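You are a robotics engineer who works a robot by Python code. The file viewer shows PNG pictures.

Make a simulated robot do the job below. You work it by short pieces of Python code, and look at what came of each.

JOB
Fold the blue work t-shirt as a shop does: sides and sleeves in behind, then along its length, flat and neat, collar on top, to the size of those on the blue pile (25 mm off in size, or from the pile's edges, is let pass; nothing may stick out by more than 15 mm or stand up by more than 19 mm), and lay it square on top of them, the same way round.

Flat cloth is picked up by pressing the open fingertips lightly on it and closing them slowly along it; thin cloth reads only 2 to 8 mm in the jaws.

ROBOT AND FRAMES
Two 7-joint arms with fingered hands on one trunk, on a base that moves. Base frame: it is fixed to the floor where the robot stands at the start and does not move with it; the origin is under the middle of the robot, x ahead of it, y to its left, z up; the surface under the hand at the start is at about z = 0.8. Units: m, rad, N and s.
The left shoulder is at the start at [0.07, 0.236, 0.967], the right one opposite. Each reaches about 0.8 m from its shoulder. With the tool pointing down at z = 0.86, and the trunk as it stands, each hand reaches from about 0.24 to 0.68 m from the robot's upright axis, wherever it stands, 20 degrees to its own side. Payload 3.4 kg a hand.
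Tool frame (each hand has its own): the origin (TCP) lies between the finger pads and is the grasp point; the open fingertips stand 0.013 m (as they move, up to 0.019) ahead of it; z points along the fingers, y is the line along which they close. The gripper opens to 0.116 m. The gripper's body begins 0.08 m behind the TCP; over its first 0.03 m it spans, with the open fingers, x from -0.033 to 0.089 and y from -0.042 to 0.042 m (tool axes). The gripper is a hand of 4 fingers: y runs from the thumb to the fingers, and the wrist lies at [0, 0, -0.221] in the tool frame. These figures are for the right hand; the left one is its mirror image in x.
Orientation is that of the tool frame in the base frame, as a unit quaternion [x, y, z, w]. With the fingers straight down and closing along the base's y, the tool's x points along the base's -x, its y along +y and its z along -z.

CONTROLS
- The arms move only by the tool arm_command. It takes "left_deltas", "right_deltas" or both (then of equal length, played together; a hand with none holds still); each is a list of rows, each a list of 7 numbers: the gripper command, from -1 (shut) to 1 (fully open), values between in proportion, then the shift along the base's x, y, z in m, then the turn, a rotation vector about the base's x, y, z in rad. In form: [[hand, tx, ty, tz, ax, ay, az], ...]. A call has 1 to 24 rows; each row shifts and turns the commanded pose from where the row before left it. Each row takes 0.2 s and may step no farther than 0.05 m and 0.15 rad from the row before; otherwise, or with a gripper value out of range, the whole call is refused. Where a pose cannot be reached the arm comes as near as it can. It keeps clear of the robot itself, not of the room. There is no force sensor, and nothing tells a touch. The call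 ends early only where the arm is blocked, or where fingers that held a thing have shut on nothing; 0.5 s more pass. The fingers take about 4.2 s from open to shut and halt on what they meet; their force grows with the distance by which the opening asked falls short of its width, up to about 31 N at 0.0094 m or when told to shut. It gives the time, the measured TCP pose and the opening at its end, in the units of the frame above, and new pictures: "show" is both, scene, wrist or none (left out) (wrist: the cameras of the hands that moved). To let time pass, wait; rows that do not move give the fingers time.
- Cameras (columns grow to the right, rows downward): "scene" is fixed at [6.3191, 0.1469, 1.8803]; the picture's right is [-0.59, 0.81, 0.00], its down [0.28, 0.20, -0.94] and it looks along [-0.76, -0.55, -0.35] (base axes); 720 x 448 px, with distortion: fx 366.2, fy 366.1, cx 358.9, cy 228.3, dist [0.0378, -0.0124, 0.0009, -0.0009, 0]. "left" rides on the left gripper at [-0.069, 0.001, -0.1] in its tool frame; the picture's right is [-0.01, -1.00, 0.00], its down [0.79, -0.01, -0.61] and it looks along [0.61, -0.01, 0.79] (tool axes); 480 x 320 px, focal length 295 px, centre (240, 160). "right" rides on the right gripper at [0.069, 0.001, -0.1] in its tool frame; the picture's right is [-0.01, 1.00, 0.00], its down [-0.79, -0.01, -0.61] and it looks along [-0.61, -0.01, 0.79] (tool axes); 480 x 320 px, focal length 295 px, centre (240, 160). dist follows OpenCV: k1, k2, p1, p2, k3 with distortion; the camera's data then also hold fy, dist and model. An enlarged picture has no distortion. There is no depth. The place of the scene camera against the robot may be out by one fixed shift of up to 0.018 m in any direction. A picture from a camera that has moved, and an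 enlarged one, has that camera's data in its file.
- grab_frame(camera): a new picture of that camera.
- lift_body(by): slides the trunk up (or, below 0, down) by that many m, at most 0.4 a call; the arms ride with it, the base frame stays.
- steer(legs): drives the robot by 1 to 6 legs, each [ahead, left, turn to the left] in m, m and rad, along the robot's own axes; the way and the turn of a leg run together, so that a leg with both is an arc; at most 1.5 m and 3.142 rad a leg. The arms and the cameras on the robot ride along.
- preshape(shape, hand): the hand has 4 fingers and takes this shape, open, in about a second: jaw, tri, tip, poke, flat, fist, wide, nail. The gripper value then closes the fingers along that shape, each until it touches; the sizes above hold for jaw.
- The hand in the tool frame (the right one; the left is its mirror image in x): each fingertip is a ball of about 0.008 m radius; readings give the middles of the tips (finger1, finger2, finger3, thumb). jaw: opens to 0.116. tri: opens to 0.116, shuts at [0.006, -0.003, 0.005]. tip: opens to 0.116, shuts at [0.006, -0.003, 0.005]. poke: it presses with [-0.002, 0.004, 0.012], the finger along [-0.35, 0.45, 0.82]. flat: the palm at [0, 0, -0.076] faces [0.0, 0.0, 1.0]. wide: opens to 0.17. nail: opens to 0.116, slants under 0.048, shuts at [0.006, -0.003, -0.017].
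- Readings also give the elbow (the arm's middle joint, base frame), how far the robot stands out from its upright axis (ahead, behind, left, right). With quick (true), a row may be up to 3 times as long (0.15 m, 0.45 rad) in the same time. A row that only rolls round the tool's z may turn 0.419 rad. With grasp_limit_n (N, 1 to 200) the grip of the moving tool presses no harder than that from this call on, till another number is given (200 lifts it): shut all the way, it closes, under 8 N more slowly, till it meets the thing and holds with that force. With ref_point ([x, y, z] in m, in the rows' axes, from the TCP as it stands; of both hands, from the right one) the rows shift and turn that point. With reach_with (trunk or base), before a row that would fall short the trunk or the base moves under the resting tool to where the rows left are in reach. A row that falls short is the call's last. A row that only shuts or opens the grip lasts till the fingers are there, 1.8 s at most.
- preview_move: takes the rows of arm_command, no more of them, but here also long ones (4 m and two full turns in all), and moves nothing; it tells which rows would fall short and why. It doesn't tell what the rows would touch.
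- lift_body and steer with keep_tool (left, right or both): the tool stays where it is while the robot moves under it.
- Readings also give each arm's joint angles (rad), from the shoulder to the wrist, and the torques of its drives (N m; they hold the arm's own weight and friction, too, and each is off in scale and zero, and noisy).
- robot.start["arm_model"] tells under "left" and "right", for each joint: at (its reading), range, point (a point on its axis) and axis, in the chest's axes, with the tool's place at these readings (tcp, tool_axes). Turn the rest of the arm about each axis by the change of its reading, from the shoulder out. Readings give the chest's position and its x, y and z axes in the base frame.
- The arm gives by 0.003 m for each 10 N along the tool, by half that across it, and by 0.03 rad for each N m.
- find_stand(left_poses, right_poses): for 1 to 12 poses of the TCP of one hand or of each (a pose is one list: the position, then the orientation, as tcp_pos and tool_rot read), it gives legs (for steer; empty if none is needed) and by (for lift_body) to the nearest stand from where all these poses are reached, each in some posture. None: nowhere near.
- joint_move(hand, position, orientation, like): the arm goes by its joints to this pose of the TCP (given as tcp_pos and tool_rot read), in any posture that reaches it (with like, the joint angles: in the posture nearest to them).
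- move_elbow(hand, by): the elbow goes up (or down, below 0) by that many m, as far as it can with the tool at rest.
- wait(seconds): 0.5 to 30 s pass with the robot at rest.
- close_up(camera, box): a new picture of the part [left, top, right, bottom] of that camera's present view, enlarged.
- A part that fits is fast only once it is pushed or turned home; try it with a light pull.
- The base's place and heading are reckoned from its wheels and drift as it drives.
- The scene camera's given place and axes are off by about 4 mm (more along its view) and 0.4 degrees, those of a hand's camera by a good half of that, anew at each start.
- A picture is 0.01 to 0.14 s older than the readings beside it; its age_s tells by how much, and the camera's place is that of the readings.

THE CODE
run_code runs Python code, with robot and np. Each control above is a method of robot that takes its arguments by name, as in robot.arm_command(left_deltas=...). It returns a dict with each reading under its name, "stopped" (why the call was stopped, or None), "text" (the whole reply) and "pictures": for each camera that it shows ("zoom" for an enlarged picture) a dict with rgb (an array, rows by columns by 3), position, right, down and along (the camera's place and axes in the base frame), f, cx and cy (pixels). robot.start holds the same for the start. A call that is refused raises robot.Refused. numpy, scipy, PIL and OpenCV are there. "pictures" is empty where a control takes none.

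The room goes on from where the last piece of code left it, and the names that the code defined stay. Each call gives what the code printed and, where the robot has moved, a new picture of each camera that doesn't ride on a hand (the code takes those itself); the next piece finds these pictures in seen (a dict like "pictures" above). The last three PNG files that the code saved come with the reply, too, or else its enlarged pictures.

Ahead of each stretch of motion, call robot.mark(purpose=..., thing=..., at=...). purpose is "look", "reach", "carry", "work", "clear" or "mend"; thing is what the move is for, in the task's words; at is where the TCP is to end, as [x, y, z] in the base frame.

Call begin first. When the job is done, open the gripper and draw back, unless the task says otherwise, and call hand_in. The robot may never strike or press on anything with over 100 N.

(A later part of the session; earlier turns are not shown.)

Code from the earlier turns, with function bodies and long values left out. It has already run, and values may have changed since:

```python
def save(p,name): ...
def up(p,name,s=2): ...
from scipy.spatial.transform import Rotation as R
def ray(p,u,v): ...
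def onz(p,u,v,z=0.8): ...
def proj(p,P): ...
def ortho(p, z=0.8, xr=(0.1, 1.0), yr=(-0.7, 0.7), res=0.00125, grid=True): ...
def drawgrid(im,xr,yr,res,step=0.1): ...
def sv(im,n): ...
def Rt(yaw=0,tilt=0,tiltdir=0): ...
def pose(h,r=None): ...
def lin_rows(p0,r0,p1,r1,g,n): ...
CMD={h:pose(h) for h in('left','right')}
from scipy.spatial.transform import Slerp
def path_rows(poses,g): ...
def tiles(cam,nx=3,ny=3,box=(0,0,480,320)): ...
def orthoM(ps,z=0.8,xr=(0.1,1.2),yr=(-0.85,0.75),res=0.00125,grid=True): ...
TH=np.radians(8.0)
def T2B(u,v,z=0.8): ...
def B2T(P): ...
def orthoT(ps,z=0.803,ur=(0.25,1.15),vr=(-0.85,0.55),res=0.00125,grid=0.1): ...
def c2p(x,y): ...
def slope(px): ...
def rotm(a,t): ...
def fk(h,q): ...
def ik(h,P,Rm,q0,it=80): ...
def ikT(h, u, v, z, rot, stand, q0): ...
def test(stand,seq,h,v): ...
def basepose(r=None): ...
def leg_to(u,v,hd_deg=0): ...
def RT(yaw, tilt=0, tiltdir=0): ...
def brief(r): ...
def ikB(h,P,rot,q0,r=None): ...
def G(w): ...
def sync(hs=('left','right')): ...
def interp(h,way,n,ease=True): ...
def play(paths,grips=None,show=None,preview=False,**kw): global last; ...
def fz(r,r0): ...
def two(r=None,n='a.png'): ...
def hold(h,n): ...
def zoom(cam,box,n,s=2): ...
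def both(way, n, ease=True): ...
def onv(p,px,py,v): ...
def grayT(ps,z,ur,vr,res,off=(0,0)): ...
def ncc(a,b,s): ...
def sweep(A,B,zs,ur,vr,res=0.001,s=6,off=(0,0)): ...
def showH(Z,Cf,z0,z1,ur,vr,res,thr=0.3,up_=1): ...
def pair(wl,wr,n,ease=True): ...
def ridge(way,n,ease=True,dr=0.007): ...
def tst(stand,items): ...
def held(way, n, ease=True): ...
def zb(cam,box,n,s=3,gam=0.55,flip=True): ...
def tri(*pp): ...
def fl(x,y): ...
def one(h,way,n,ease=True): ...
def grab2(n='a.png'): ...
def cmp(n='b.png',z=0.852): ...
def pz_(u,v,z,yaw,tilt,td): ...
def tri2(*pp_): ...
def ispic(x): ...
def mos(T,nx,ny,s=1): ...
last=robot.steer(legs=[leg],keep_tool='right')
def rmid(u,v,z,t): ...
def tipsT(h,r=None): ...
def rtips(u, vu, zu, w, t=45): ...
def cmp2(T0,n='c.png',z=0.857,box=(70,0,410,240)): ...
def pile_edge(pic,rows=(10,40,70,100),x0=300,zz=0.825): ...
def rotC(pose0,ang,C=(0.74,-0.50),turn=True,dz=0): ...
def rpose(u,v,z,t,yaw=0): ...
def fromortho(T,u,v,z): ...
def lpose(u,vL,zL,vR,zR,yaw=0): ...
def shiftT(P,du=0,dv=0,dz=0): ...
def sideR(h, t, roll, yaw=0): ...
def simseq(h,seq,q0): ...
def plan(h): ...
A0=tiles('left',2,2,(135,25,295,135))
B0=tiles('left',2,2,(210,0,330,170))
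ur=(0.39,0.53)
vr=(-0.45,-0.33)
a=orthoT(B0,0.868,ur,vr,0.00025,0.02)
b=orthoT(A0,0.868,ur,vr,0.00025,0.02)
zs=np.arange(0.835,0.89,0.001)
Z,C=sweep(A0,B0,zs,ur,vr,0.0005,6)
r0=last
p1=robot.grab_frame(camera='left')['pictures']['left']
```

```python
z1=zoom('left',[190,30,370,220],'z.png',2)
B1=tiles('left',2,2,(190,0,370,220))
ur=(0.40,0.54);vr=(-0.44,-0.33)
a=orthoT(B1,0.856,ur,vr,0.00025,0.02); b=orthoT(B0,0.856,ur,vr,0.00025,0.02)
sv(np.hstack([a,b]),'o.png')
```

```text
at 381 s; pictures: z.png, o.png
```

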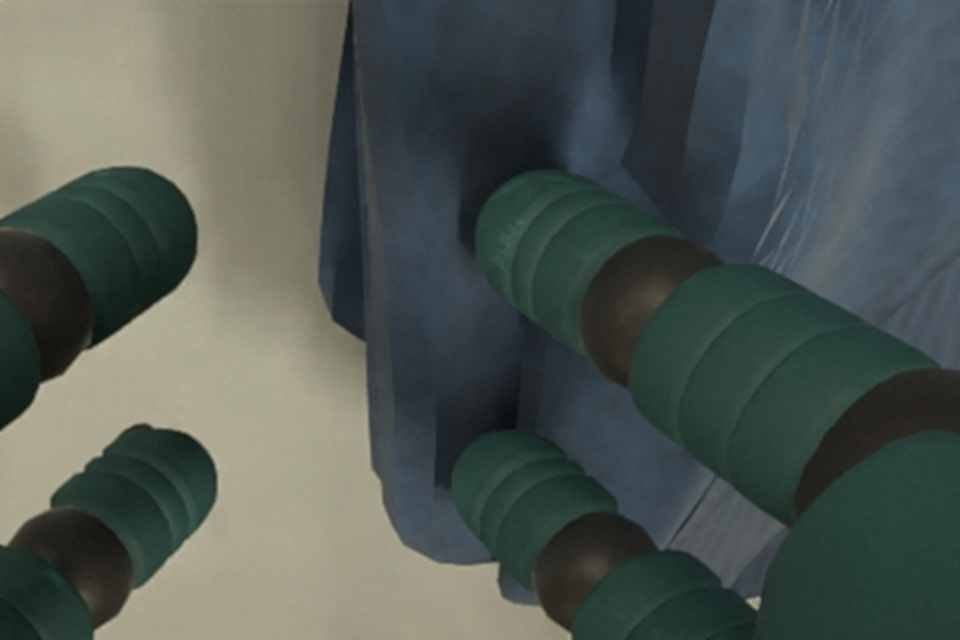

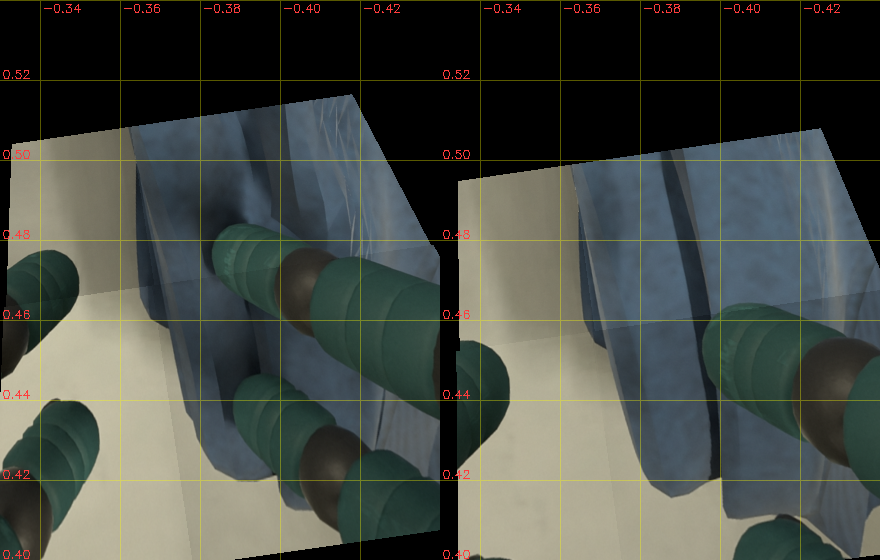

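```python
def sidepose(h,U,t,w,yaw=0,roll=0):
    # U: centre between the two UPPER (inner) tips (u,v,z); w: opening
    q=R.from_euler('z',TH)*sideR(h,t,roll,yaw)
    y=q.apply([0,1,0]); 
    if y[2]>0 or (abs(y[2])<1e-6 and roll>90): y=-y
    if t==0: y=q.apply([0,1,0])*(1 if roll<90 else -1)
    return (T2B(*U)+y*(w/2+0.008)-q.apply([0,0,0.005]),q)
P1=sidepose('left',(0.4612,-0.392,0.859),10,0.032,8); P2=sidepose('left',(0.4595,-0.380,0.859),30,0.032,8)
print(B2T(P1[0]),B2T(P2[0]))
r0=last
play({'left':interp('left',[P1,P2],6)})
print(fz(last,r0)); print(tipsT('left'))
z1=zoom('left',[150,30,390,230],'z.png',2)
```

```text
[ 0.45778975 -0.36773484  0.85975648] [ 0.45625941 -0.35694199  0.85133013]
t 383.1 stopped None base [0.2348, -0.4001, 0.138] chest [0.2373, -0.4045, 1.2474]
left T [ 0.4569 -0.3572  0.8524] w 0.0324 zaxis [ 0.064 -0.495 -0.867] xaxis [-0.991 -0.133  0.003] q [1.363, 0.976, -2.196, 2.316, -2.351, 0.593, 0.176] tq [6.79, 1.27, 4.16, 2.59, 0.09, -0.38, -0.02]
right T [ 0.4921 -0.639   0.8584] w 0.0173 zaxis [-0.049  0.706 -0.706] xaxis [ 0.998  0.066 -0.004] q [1.339, 1.379, -2.122, 1.974, -0.873, 0.653, -1.726] tq [6.65, 1.26, 5.06, 4.48, 0.33, 0.27, -0.1]
{'left': 0.3, 'right': -2.3}
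[[ 0.4732 -0.3366  0.836 ]
 [ 0.4358 -0.3411  0.8359]
 [ 0.4412 -0.3828  0.8603]
 [ 0.4787 -0.3778  0.8601]]
at 383 s; pictures: scene, z.png
```

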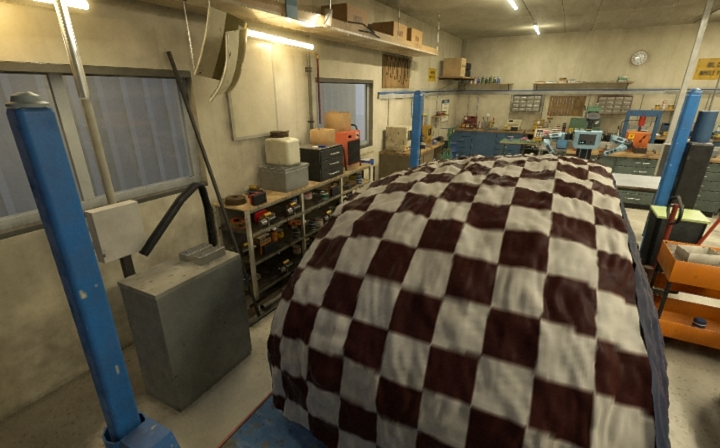

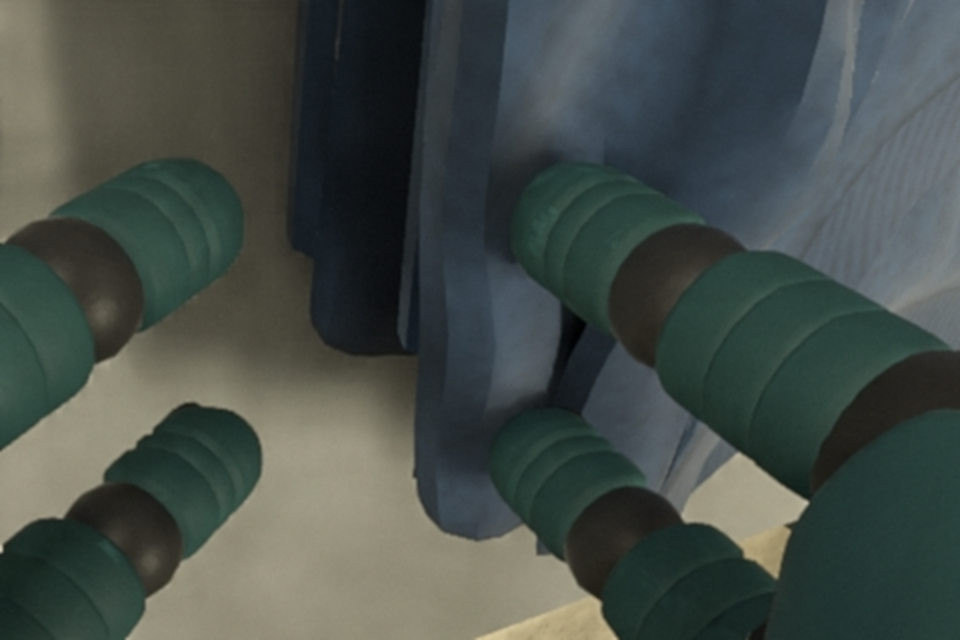

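```python
P2=sidepose('left',(0.4585,-0.3715,0.8575),43,0.032,8)
r0=last
play({'left':interp('left',[P2],3)})
print(fz(last,r0)); print(tipsT('left'))
z2=zoom('left',[150,30,390,230],'z.png',2)
```

```text
t 384.4 stopped None base [0.2348, -0.4001, 0.138] chest [0.2371, -0.4043, 1.2466]
left T [ 0.4562 -0.3504  0.8455] w 0.0324 zaxis [ 0.095 -0.672 -0.734] xaxis [-0.99 -0.14 -0.  ] q [1.232, 1.126, -2.182, 2.244, -2.295, 0.271, -0.082] tq [5.53, 2.22, 4.07, 1.98, -0.02, -0.52, -0.07]
right T [ 0.4921 -0.639   0.8586] w 0.0173 zaxis [-0.049  0.705 -0.708] xaxis [ 0.998  0.066 -0.004] q [1.342, 1.381, -2.122, 1.976, -0.874, 0.654, -1.723] tq [6.15, 0.47, 4.91, 4.23, 0.47, 0.15, -0.15]
{'left': 2.7, 'right': 1.3}
[[ 0.4729 -0.3337  0.8255]
 [ 0.4355 -0.3386  0.8252]
 [ 0.4403 -0.3738  0.8583]
 [ 0.4777 -0.3686  0.8583]]
at 384 s; pictures: scene, z.png
```

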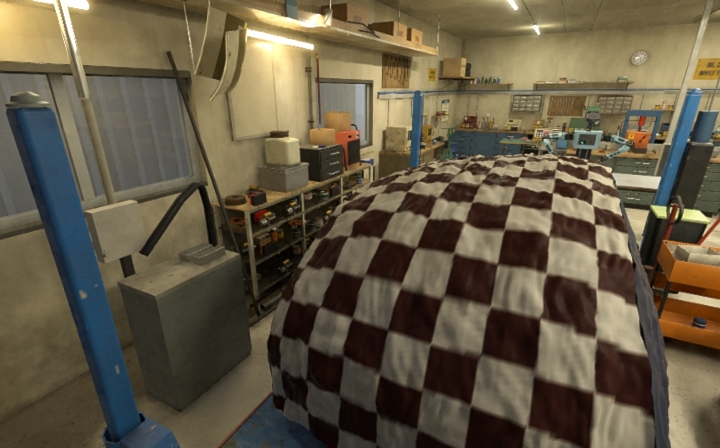

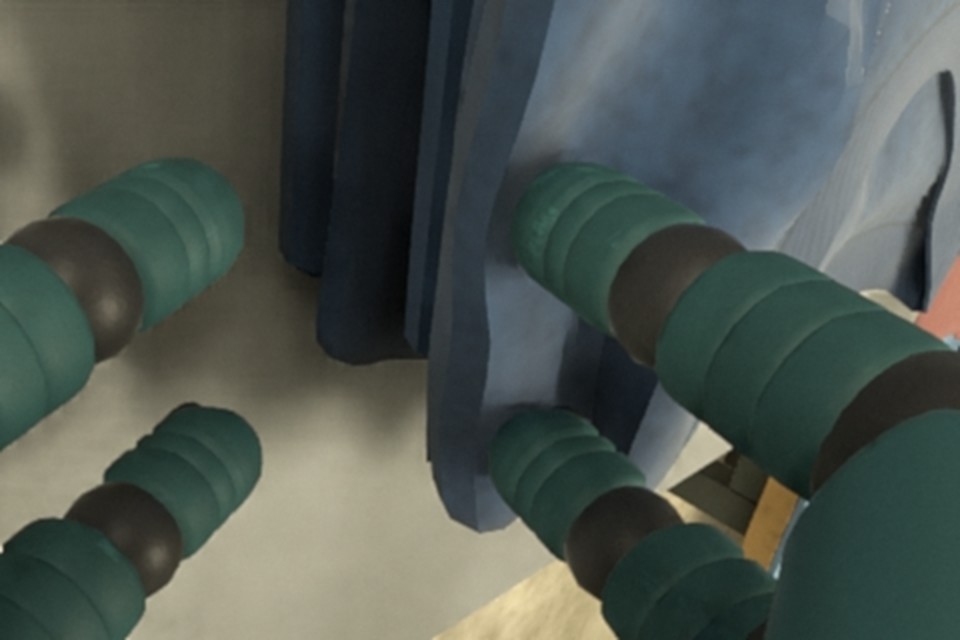

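```python
P3=sidepose('left',(0.4585,-0.3705,0.857),43,0.010,8)
pth=interp('left',[P3],5,False); pth+= [P3]*3
play({'left':pth},{'left':[G(0.026),G(0.020),G(0.014),G(0.008),-1,-1,-1,-1]})
print(tipsT('left'))
z2=zoom('left',[150,30,390,230],'z.png',2)
```

```text
t 386.5 stopped None base [0.2348, -0.4001, 0.138] chest [0.2372, -0.4043, 1.2466]
left T [ 0.4575 -0.357   0.8522] w 0.0137 zaxis [ 0.095 -0.672 -0.734] xaxis [-0.99 -0.14 -0.  ] q [1.225, 1.119, -2.152, 2.264, -2.304, 0.3, -0.056] tq [6.13, 1.61, 3.84, 2.85, 0.1, -0.59, -0.02]
right T [ 0.4921 -0.6389  0.8586] w 0.0173 zaxis [-0.049  0.706 -0.706] xaxis [ 0.998  0.066 -0.004] q [1.342, 1.381, -2.122, 1.976, -0.874, 0.654, -1.723] tq [6.17, 0.75, 4.94, 4.11, 0.45, 0.17, -0.13]
[[ 0.4753 -0.3512  0.8491]
 [ 0.4379 -0.356   0.8487]
 [ 0.4392 -0.3641  0.856 ]
 [ 0.4773 -0.3615  0.8578]]
at 387 s; pictures: scene, z.png
```

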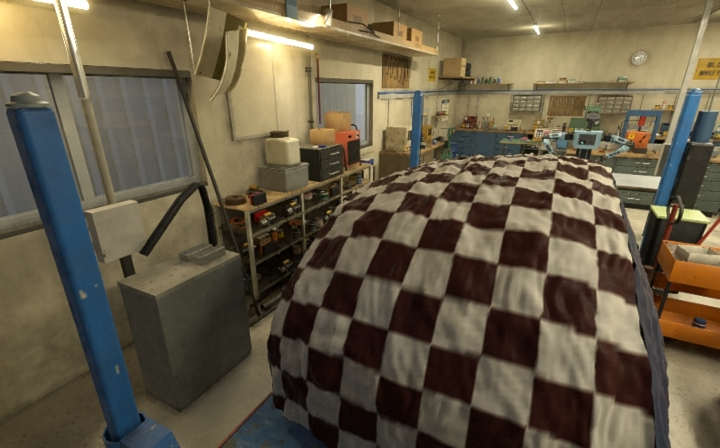

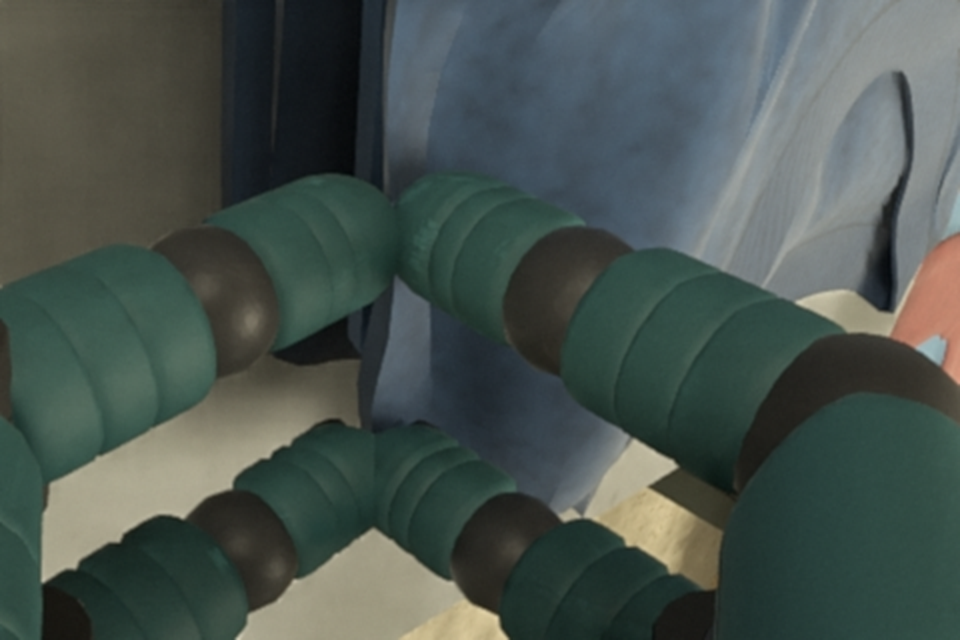

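```python
print(last['left_fingertips'])
play({'left':interp('left',[shiftT(CMD['left'],0,0.004,0.02)],3)})
z2=zoom('left',[120,20,400,240],'z.png',2); print(last['left_fingertips'])
```

```text
[[-0.0185, 0.0045, 0.0], [0.0192, 0.0051, 0.0], [0.0191, -0.0058, 0.0002], [-0.019, -0.0091, 0.0008]]
t 387.6 stopped None base [0.2348, -0.4001, 0.138] chest [0.2371, -0.4043, 1.2466]
left T [ 0.4572 -0.3529  0.8725] w 0.0137 zaxis [ 0.094 -0.672 -0.734] xaxis [-0.99  -0.141  0.002] q [1.307, 1.171, -2.183, 2.327, -2.217, 0.326, -0.117] tq [5.84, 1.58, 3.8, 2.84, 0.2, -0.62, -0.03]
right T [ 0.4921 -0.6389  0.8585] w 0.0173 zaxis [-0.049  0.706 -0.706] xaxis [ 0.998  0.066 -0.004] q [1.342, 1.381, -2.122, 1.976, -0.874, 0.654, -1.723] tq [6.39, 0.69, 4.88, 4.17, 0.41, 0.14, -0.1]
[[-0.0185, 0.0045, 0.0], [0.0192, 0.0051, 0.0], [0.0191, -0.0058, 0.0002], [-0.019, -0.0091, 0.0008]]
at 388 s; pictures: scene, z.png
```

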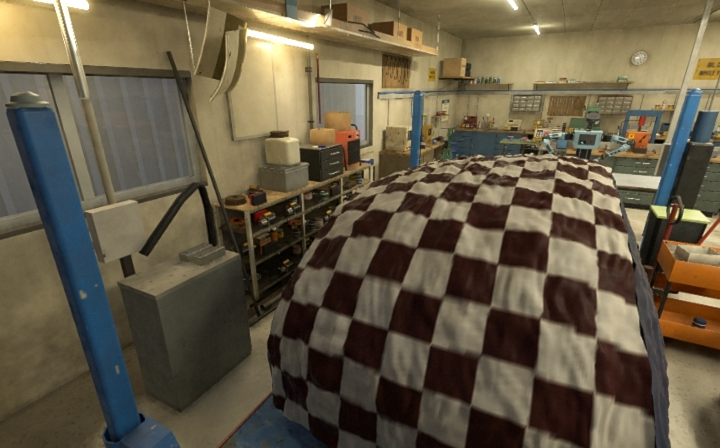

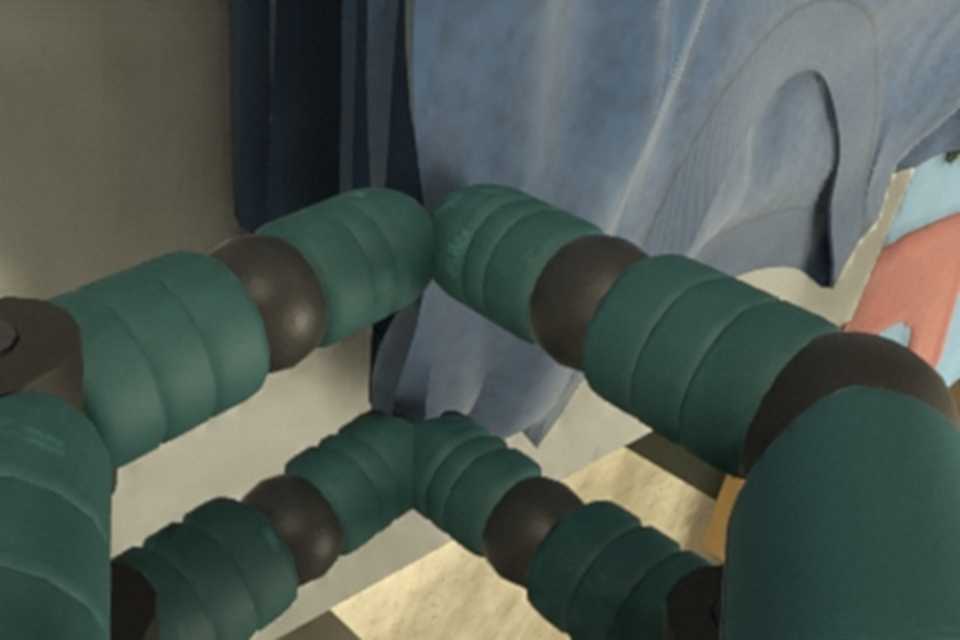

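```python
def both(way,n,ease=True):
    # way: (u,v,z,half,t,roll[,yaw]) of the middle between both pinches
    out={}
    for h,sg in(('left',1),('right',-1)):
        L=[]
        for w in way:
            u,v,z,hs,t,ro=w[:6]; ya=w[6] if len(w)>6 else 0; a=np.radians(ya); r=np.radians(ro)
            dl=sg*DL  # offset along the cloth toward the collar
            uu=-dl*np.cos(r); zz=dl*np.sin(r)
            L.append((T2B(u+uu*np.cos(a)-sg*hs*np.sin(a),v+uu*np.sin(a)+sg*hs*np.cos(a),z+zz),R.from_euler('z',TH)*sideR(h,t,ro,ya)))
        out[h]=L
    # common timing for both hands
    d=np.max([[max(np.linalg.norm(b[0]-a[0]),(b[1]*a[1].inv()).magnitude()/3,1e-6) for a,b in zip([CMD[h]]+out[h][:-1],out[h])] for h in out],0)
    c=np.r_[0,np.cumsum(d)]; s=np.linspace(0,1,n+1)
    if ease: s=0.5*s+0.5*(3*s**2-2*s**3)
    t=np.clip(s*c[-1],0,c[-1]); res={}
    for h in out:
        pts=[CMD[h]]+out[h]; sl=Slerp(c,R.concatenate([p[1] for p in pts])); PP=np.array([p[0] for p in pts])
        res[h]=[(np.array([np.interp(x,c,PP[:,k]) for k in range(3)]),sl(x)) for x in t]
    return res
DL=0.004
robot.mark(purpose='mend',thing='blue work t-shirt: lift it off the pile by the shoulders',at=T2B(0.47,-0.35,1.50).tolist())
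pth=both([(0.485,-0.496,0.92,0.1425,50,8,4),(0.52,-0.495,1.01,0.1425,60,35,3),(0.57,-0.495,1.10,0.1425,72,65,2)],13)
if play(pth,preview=True): play(pth)
pp=grab2('a.png')
```

```text
every row is in reach
t 390.8 stopped None base [0.2348, -0.4001, 0.138] chest [0.238, -0.4041, 1.2473]
left T [ 0.5646 -0.3524  1.1043] w 0.0137 zaxis [ 0.03  -0.951 -0.309] xaxis [-0.415 -0.293  0.861] q [1.482, 1.337, -1.728, 2.166, -0.422, 0.681, -0.353] tq [7.16, 0.09, 6.71, 0.24, 0.71, -0.06, -0.02]
right T [ 0.5772 -0.6373  1.0958] w 0.0169 zaxis [-0.032  0.952 -0.306] xaxis [ 0.433 -0.263 -0.862] q [1.566, 1.471, -1.822, 1.873, -0.312, 1.145, -0.572] tq [7.63, -0.71, 7.3, 2.4, 1.4, 0.16, -0.11]
at 391 s; pictures: scene, a.png
```

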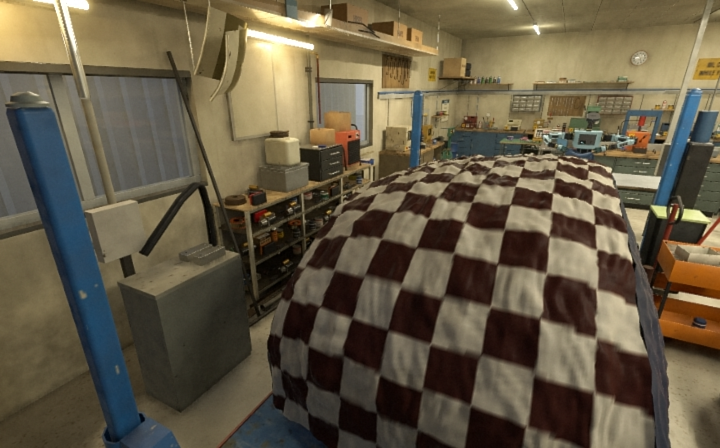

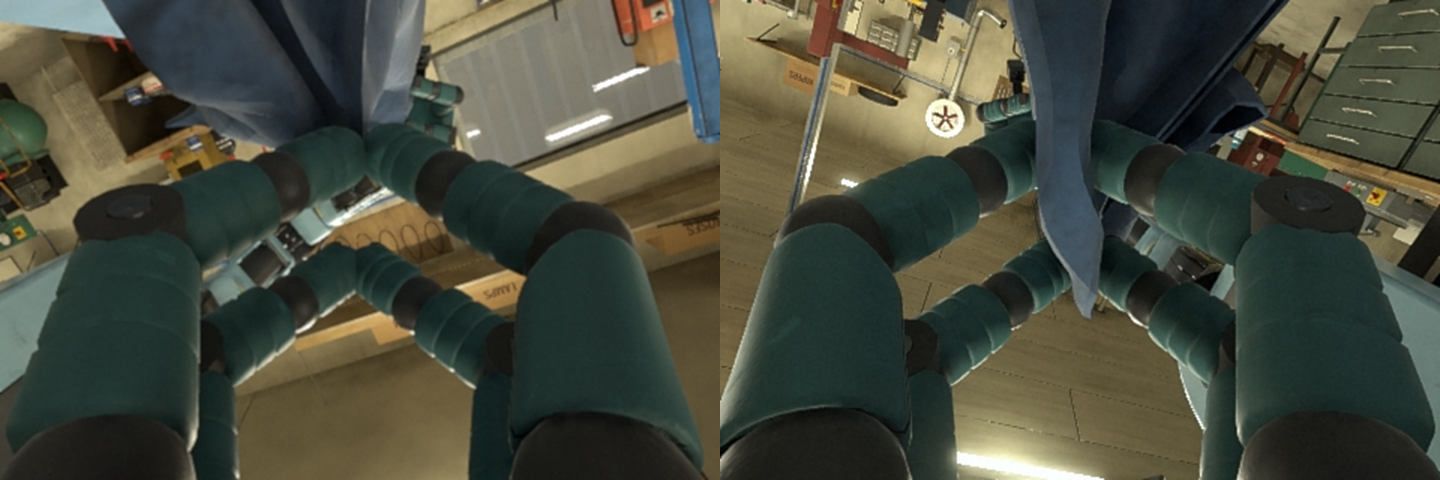

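```python
zs_=zoom('scene',[530,115,650,195],'s.png',2)
z2=zoom('left',[60,0,360,200],'z.png',2)
z3=zoom('right',[120,0,420,200],'z3.png',2)
```

```text
at 392 s; pictures: s.png, z.png, z3.png
```

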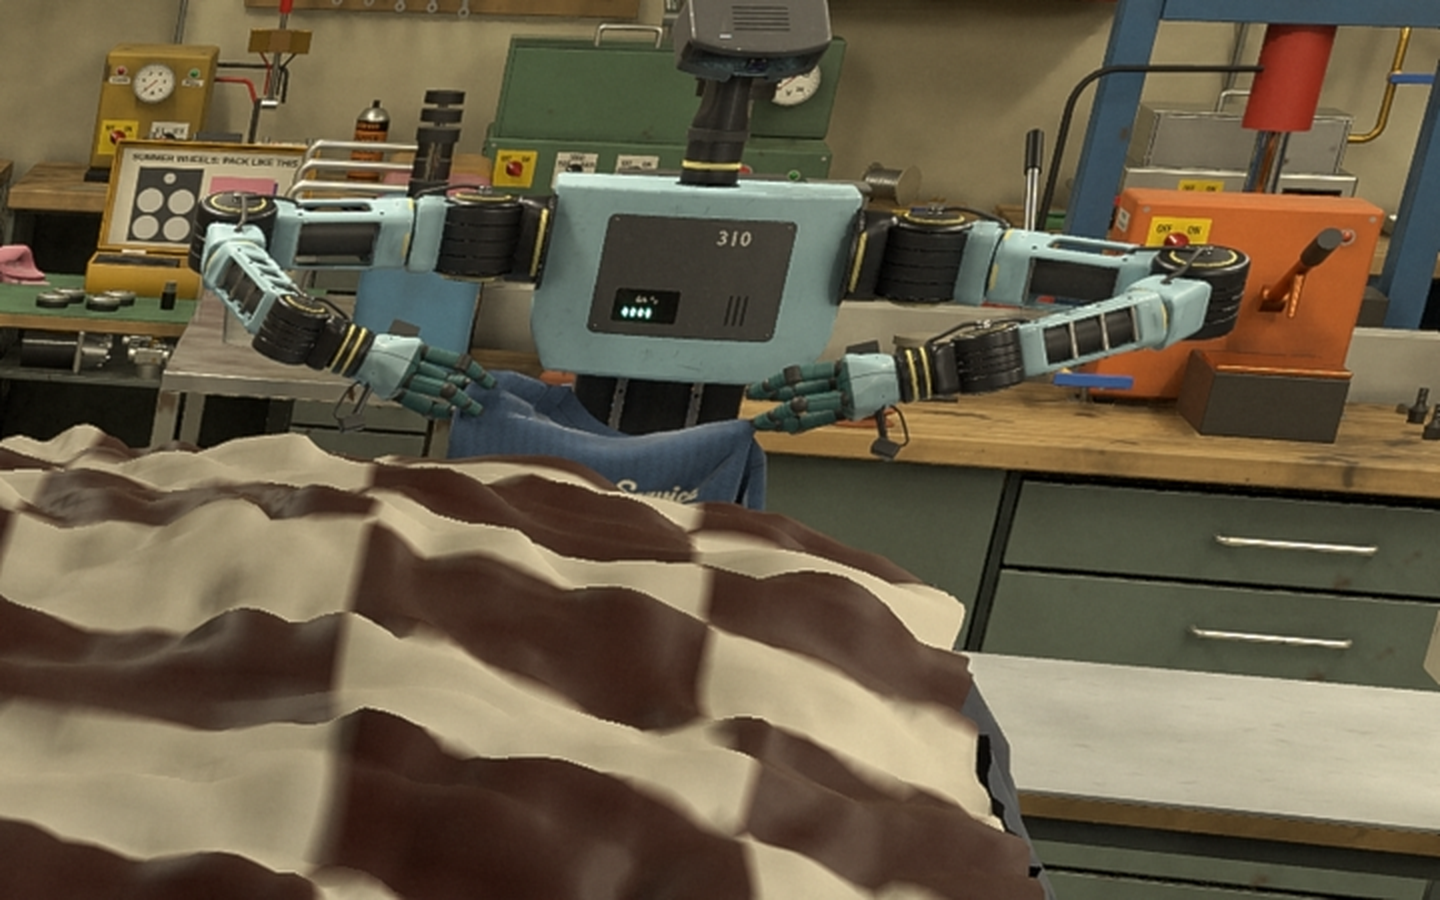

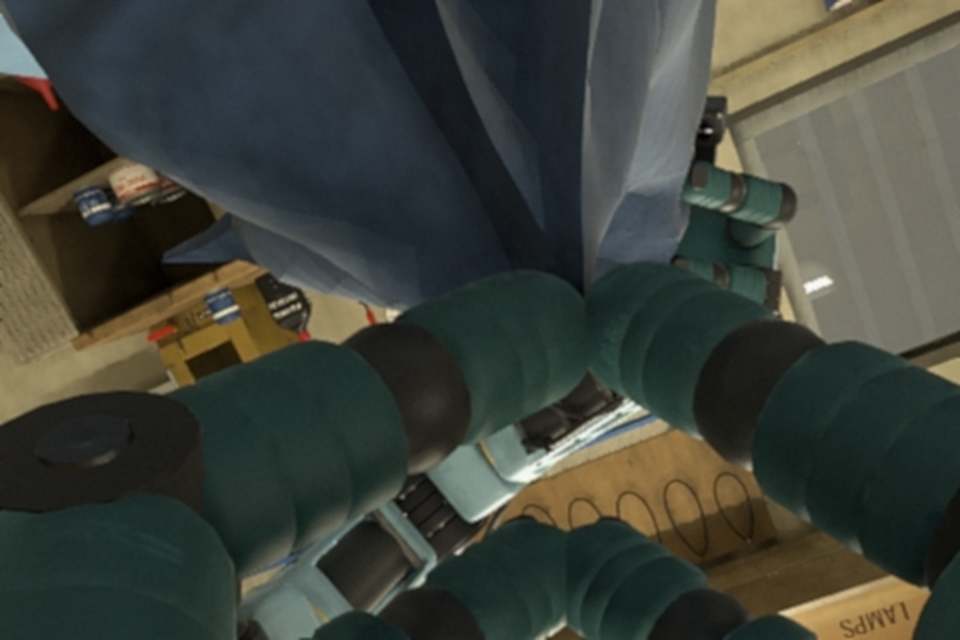

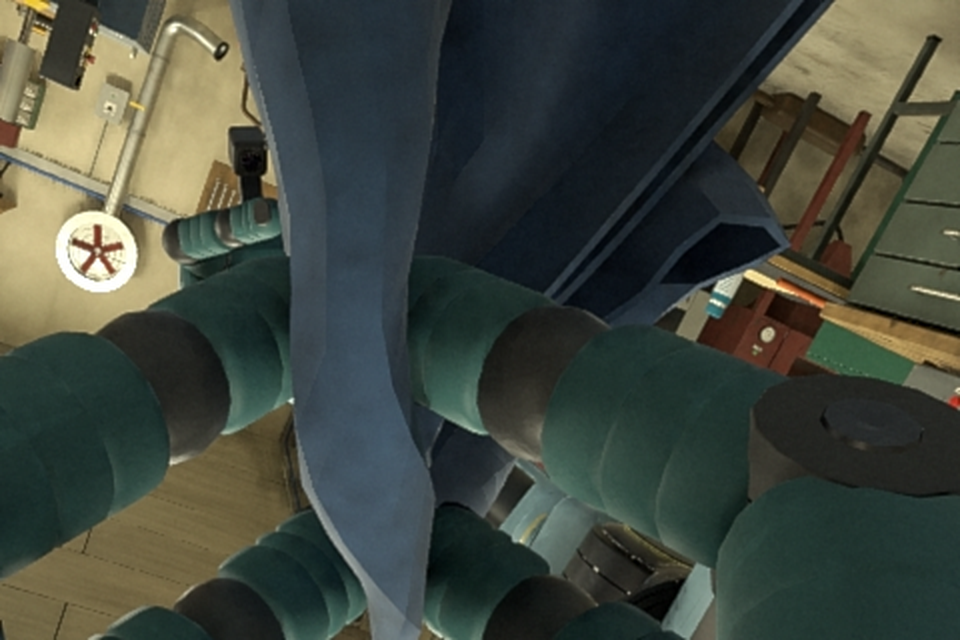

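```python
DL=0.006
pth=both([(0.60,-0.492,1.21,0.141,80,85,0),(0.56,-0.485,1.35,0.141,84,90,0),(0.49,-0.465,1.51,0.141,85,90,0)],15)
if play(pth,preview=True): play(pth)
zs_=zoom('scene',[530,105,650,185],'s.png',2)
pp=grab2('a.png')
```

```text
every row is in reach
t 395.7 stopped None base [0.2348, -0.4001, 0.138] chest [0.2373, -0.4041, 1.2479]
left T [ 0.4915 -0.3239  1.5167] w 0.0137 zaxis [ 0.004 -0.996 -0.091] xaxis [ 0.003 -0.091  0.996] q [2.29, 1.241, -1.389, 1.876, -0.141, 1.012, 0.974] tq [5.16, -3.87, 4.91, -2.78, 0.62, -0.82, -0.05]
right T [ 0.4907 -0.6062  1.5038] w 0.0169 zaxis [ 0.003  0.996 -0.086] xaxis [-0.002 -0.086 -0.996] q [2.285, 1.377, -1.417, 1.827, -0.094, 1.189, 0.902] tq [5.76, -5.48, 5.28, -0.41, 1.02, -1.16, -0.13]
at 396 s; pictures: scene, s.png, a.png
```

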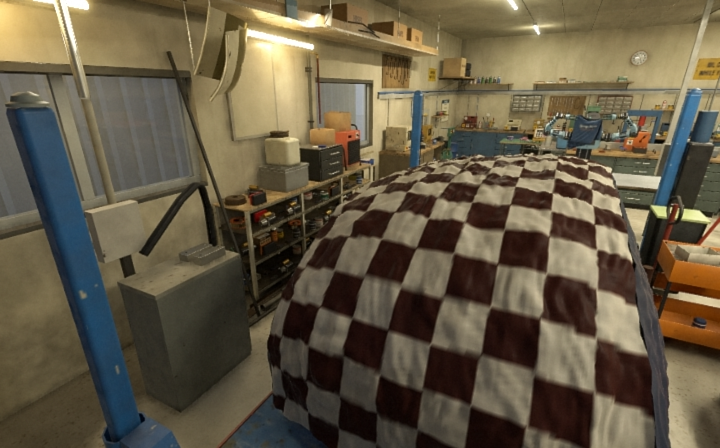

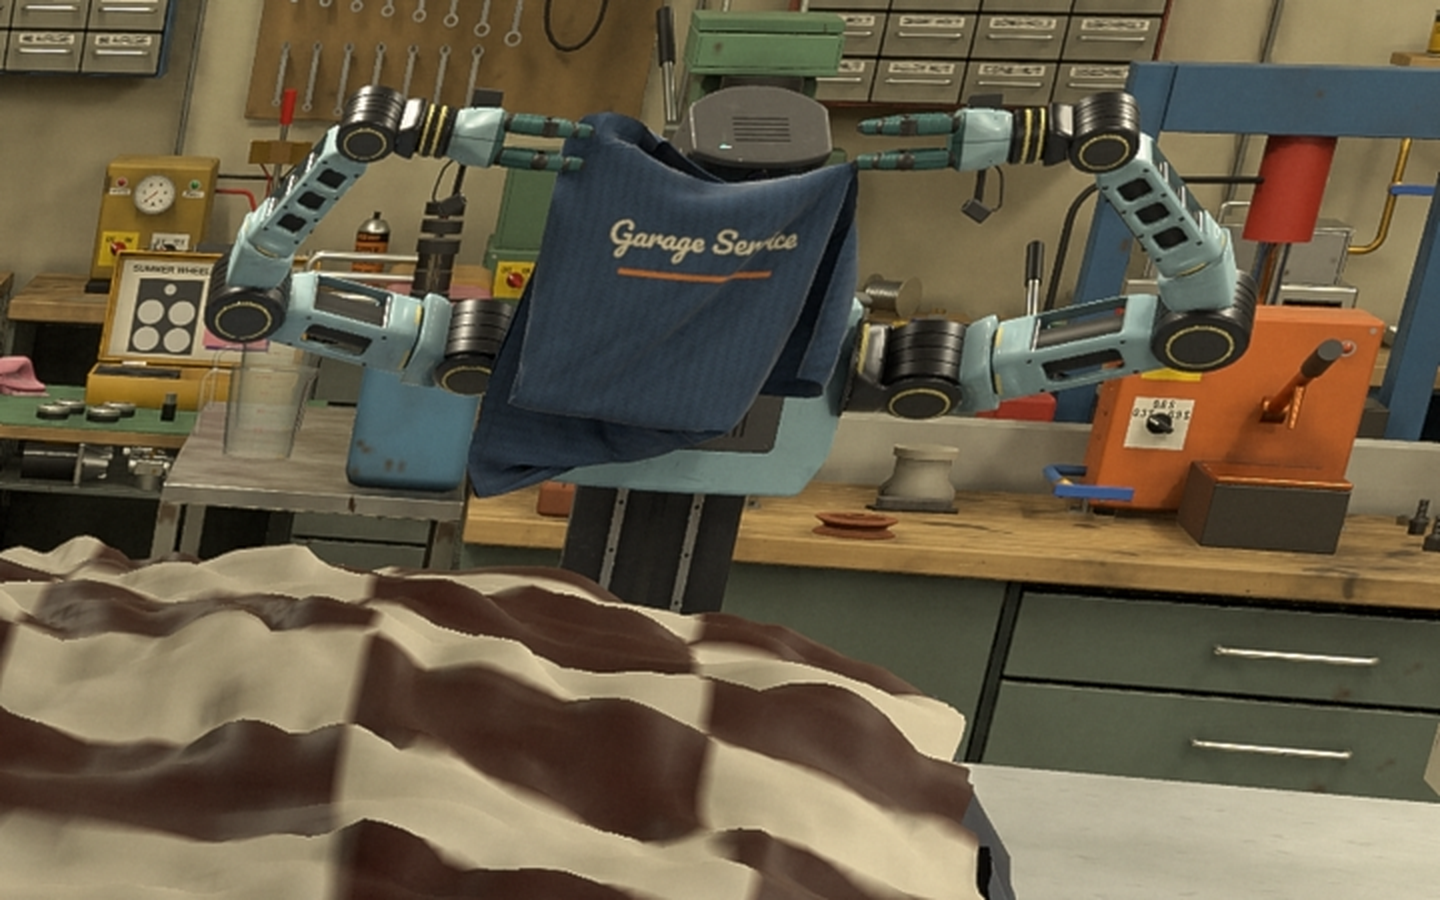

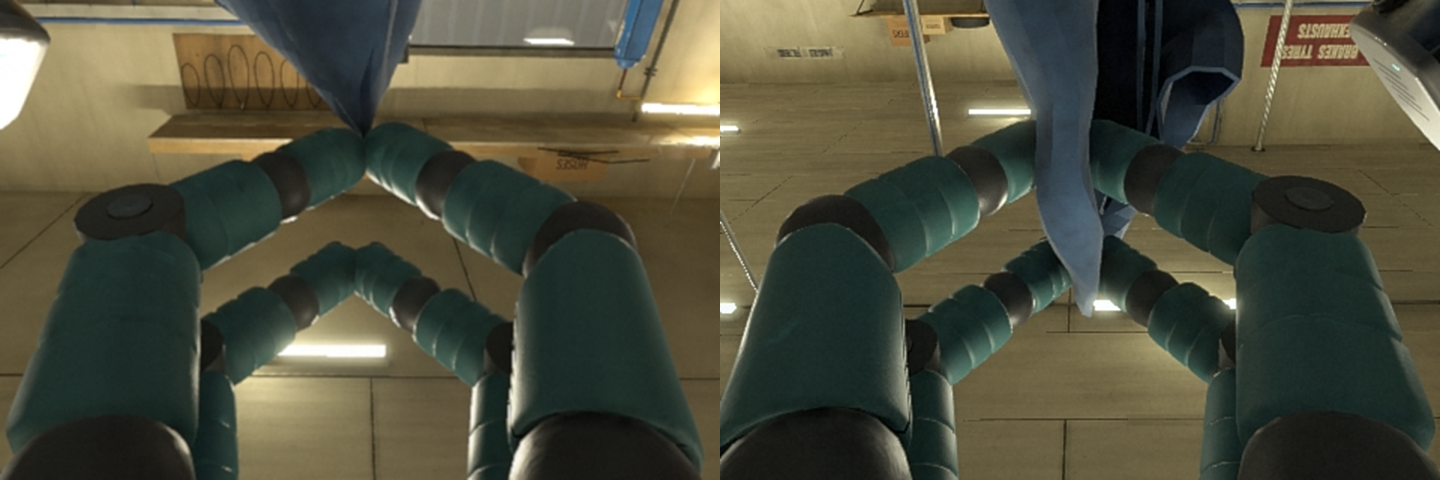

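```python
zs_=zoom('scene',[562,110,614,154],'s.png',2)
z3=zoom('right',[170,0,380,140],'z3.png',2)
z4=zoom('right',[190,100,340,230],'z4.png',2)
```

```text
at 398 s; pictures: s.png, z3.png, z4.png
```

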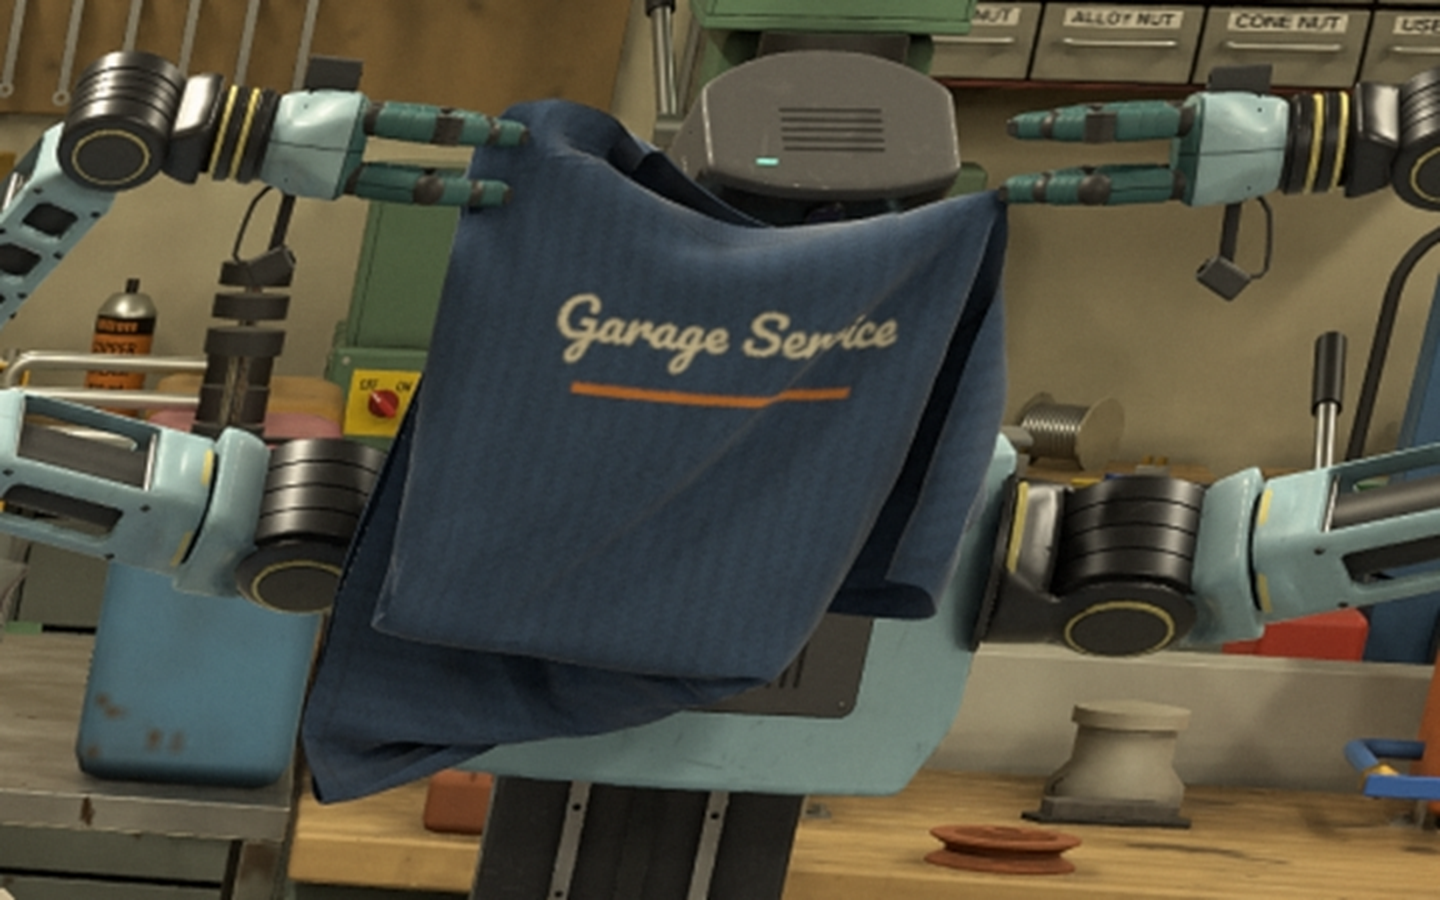

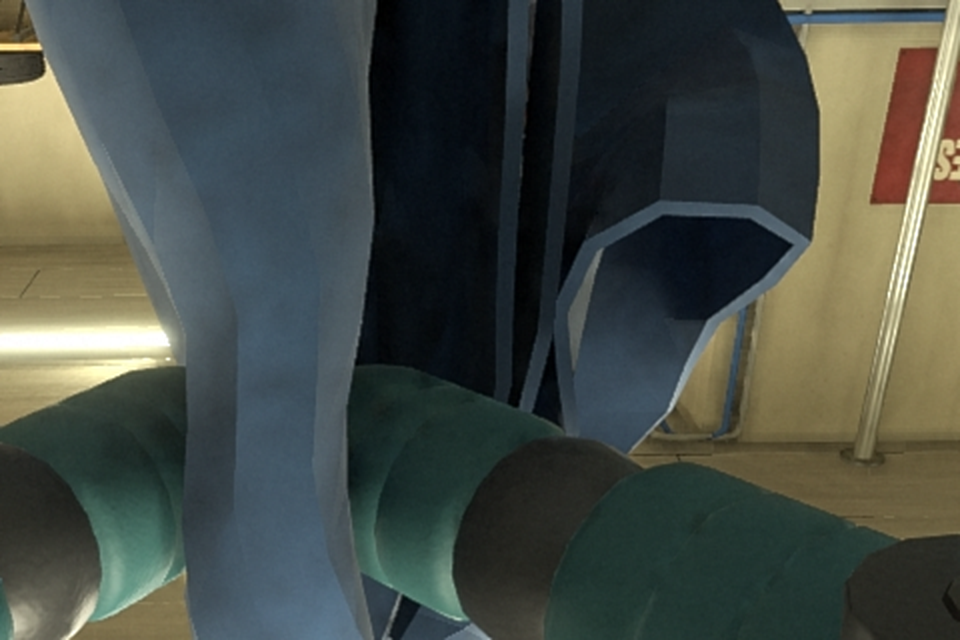

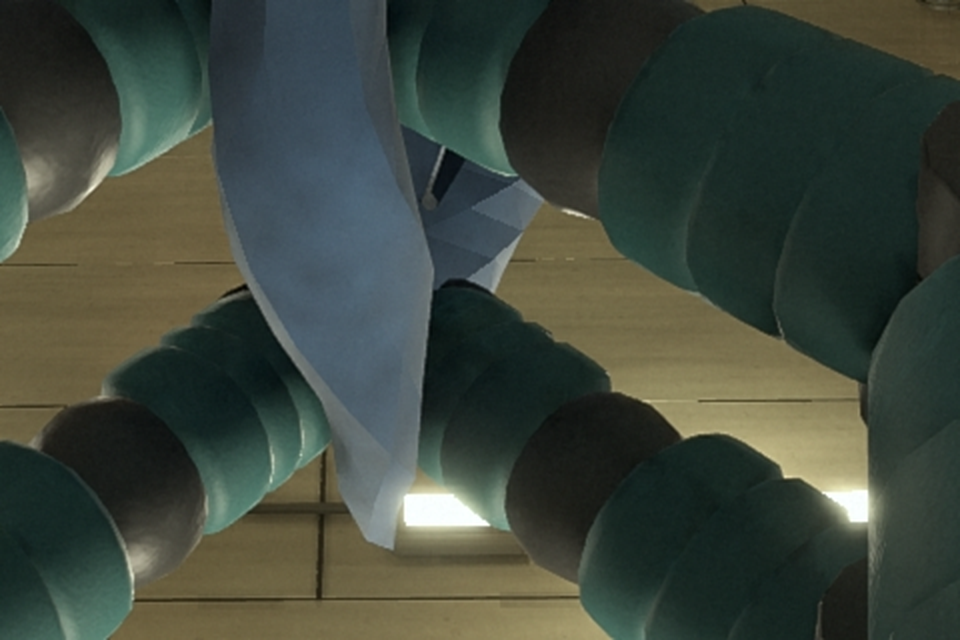

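```python
robot.mark(purpose='mend',thing='blue work t-shirt: lay it face down on the free table',at=T2B(0.94,0.19,0.83).tolist())
last=robot.steer(legs=[leg_to(0.30,0.06,0)]); brief(last); print(last['text'][:300]); sync()
print(B2T(np.r_[basepose()[:2],0]),np.degrees(basepose()[2]-TH))
zs_=zoom('scene',[570,105,690,215],'s.png',2)
```

```text
t 401.4 stopped None base [0.2867, 0.0938, 0.14] chest [0.2907, 0.0959, 1.2479]
left T [0.613  0.1672 1.5163] w 0.0137 zaxis [ 0.013 -0.996 -0.088] xaxis [ 0.002 -0.088  0.996] q [2.288, 1.244, -1.389, 1.878, -0.14, 1.014, 0.972] tq [5.86, -3.76, 5.01, -2.74, 0.53, -0.75, 0.01]
right T [ 0.6147 -0.1158  1.5036] w 0.0169 zaxis [-0.006  0.996 -0.085] xaxis [-0.001 -0.085 -0.996] q [2.283, 1.377, -1.417, 1.829, -0.093, 1.187, 0.901] tq [6.6, -5.21, 5.33, -0.49, 0.92, -1.08, -0.05]
time_s: 401.4
left_tcp_pos: [0.5838, 0.2509, 1.5163]
left_tool_rot: [0.56, -0.48, 0.512, 0.44]
left_width: 0.0137
left_shape: jaw
left_fingertips: [[-0.0185, 0.0045, 0.0], [0.0192, 0.0051, 0.0], [0.0191, -0.0058, 0.0002], [-0.0185, -0.0092, 0.0017]]
left_joint angles: [2.288, 1.244, -1.389, 1.878, -
[0.29696429 0.05298622 0.        ] 0.021409131831525822
at 401 s; pictures: scene, s.png
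```

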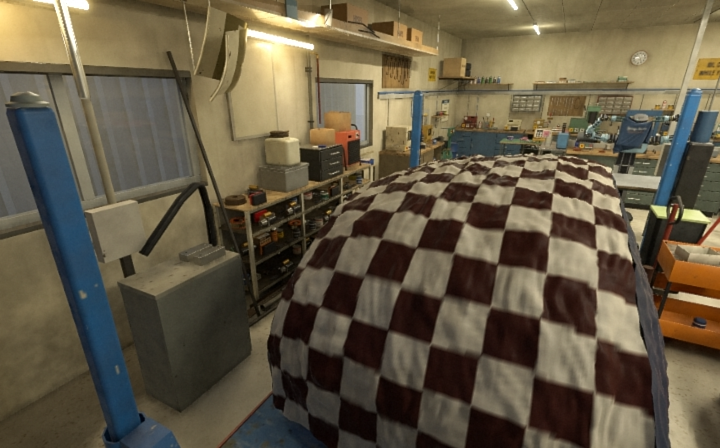

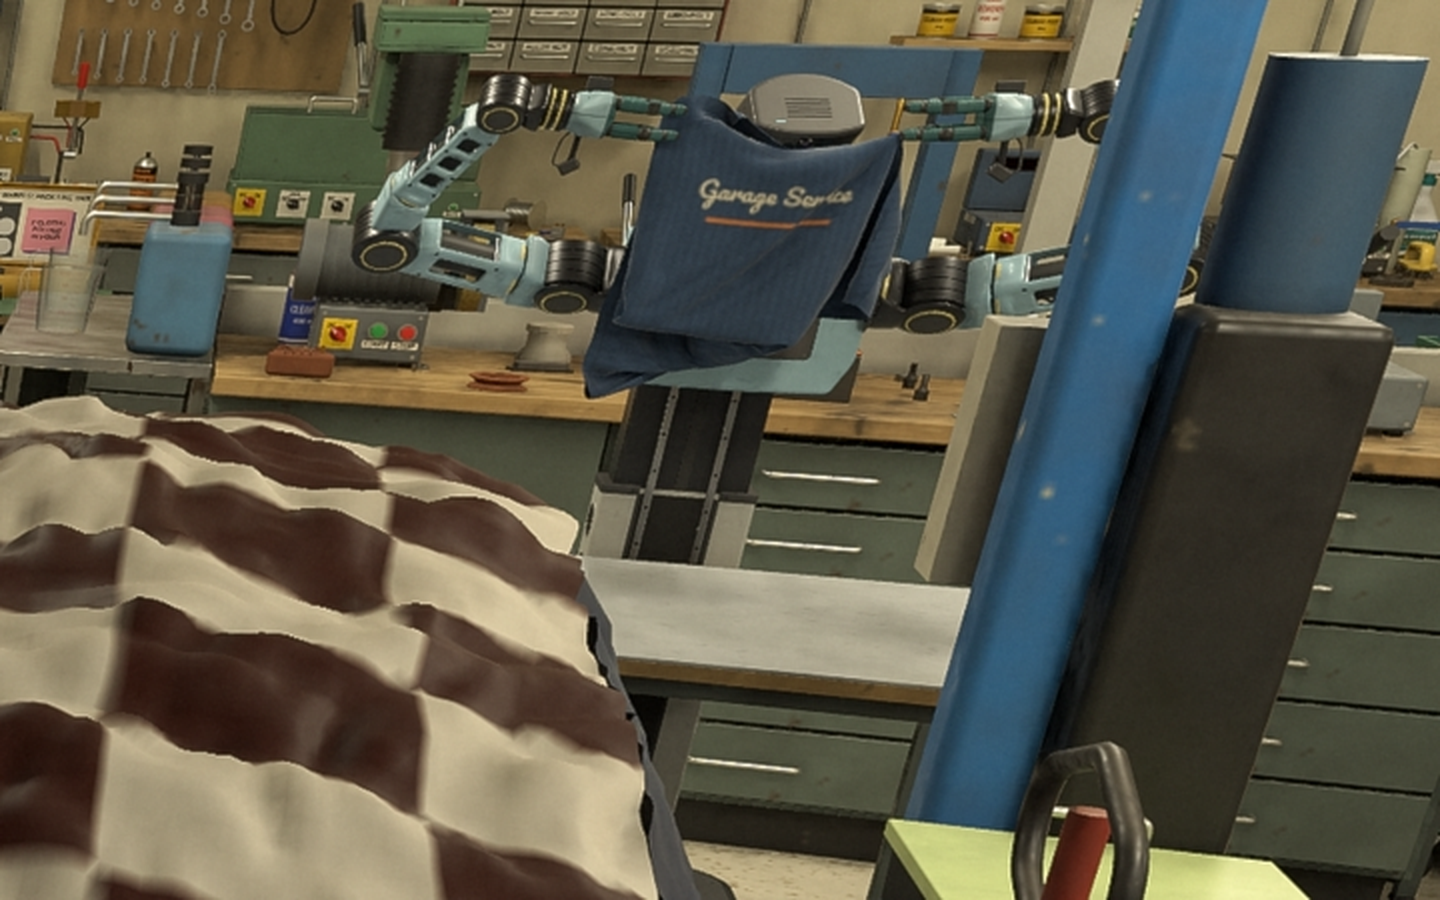

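```python
last=robot.lift_body(by=-0.17); sync(); brief(last)
VC=0.05
pth=both([(0.585,0.04,1.20,0.141,84,92),(0.665,VC,1.10,0.141,80,105),(0.82,VC,0.95,0.141,70,145),(0.94,VC,0.838,0.141,58,180)],21)
if play(pth,preview=True): play(pth)
zs_=zoom('scene',[590,140,680,200],'s.png',2)
pp=grab2('a.png')
```

```text
t 407.4 stopped None base [0.2867, 0.0939, 0.14] chest [0.2901, 0.0951, 1.079]
left T [0.6119 0.1663 1.3467] w 0.0137 zaxis [ 0.013 -0.996 -0.088] xaxis [ 0.002 -0.088  0.996] q [2.279, 1.246, -1.379, 1.881, -0.143, 1.012, 0.972] tq [5.33, -3.65, 4.12, -2.79, 0.53, -0.76, -0.06]
right T [ 0.6136 -0.1168  1.3338] w 0.0169 zaxis [-0.006  0.996 -0.085] xaxis [-0.001 -0.085 -0.996] q [2.279, 1.381, -1.414, 1.833, -0.093, 1.187, 0.899] tq [5.63, -5.38, 5.05, -0.5, 0.92, -1.11, -0.13]
left hand would fall short: row 20, 21 (row 20: the arm is stretched; short by 0.006 m and 0.017 rad; no clear posture reaches the last pose from here; it does with the base 0.1 m ahead and 0.0 to the left; it does with the tool turned by [0.401, -0.14, 0.314] rad about the base axes; with reach_with the robot looks for a place from which the rows are in reach)
right hand would fall short: row 21 (row 21: the arm is stretched; short by 0.005 m and 0.017 rad; the last pose is in reach with the trunk moved by -0.05 m; with reach_with the robot looks for a place from which the rows are in reach)
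at 408 s; pictures: scene, s.png, a.png
```

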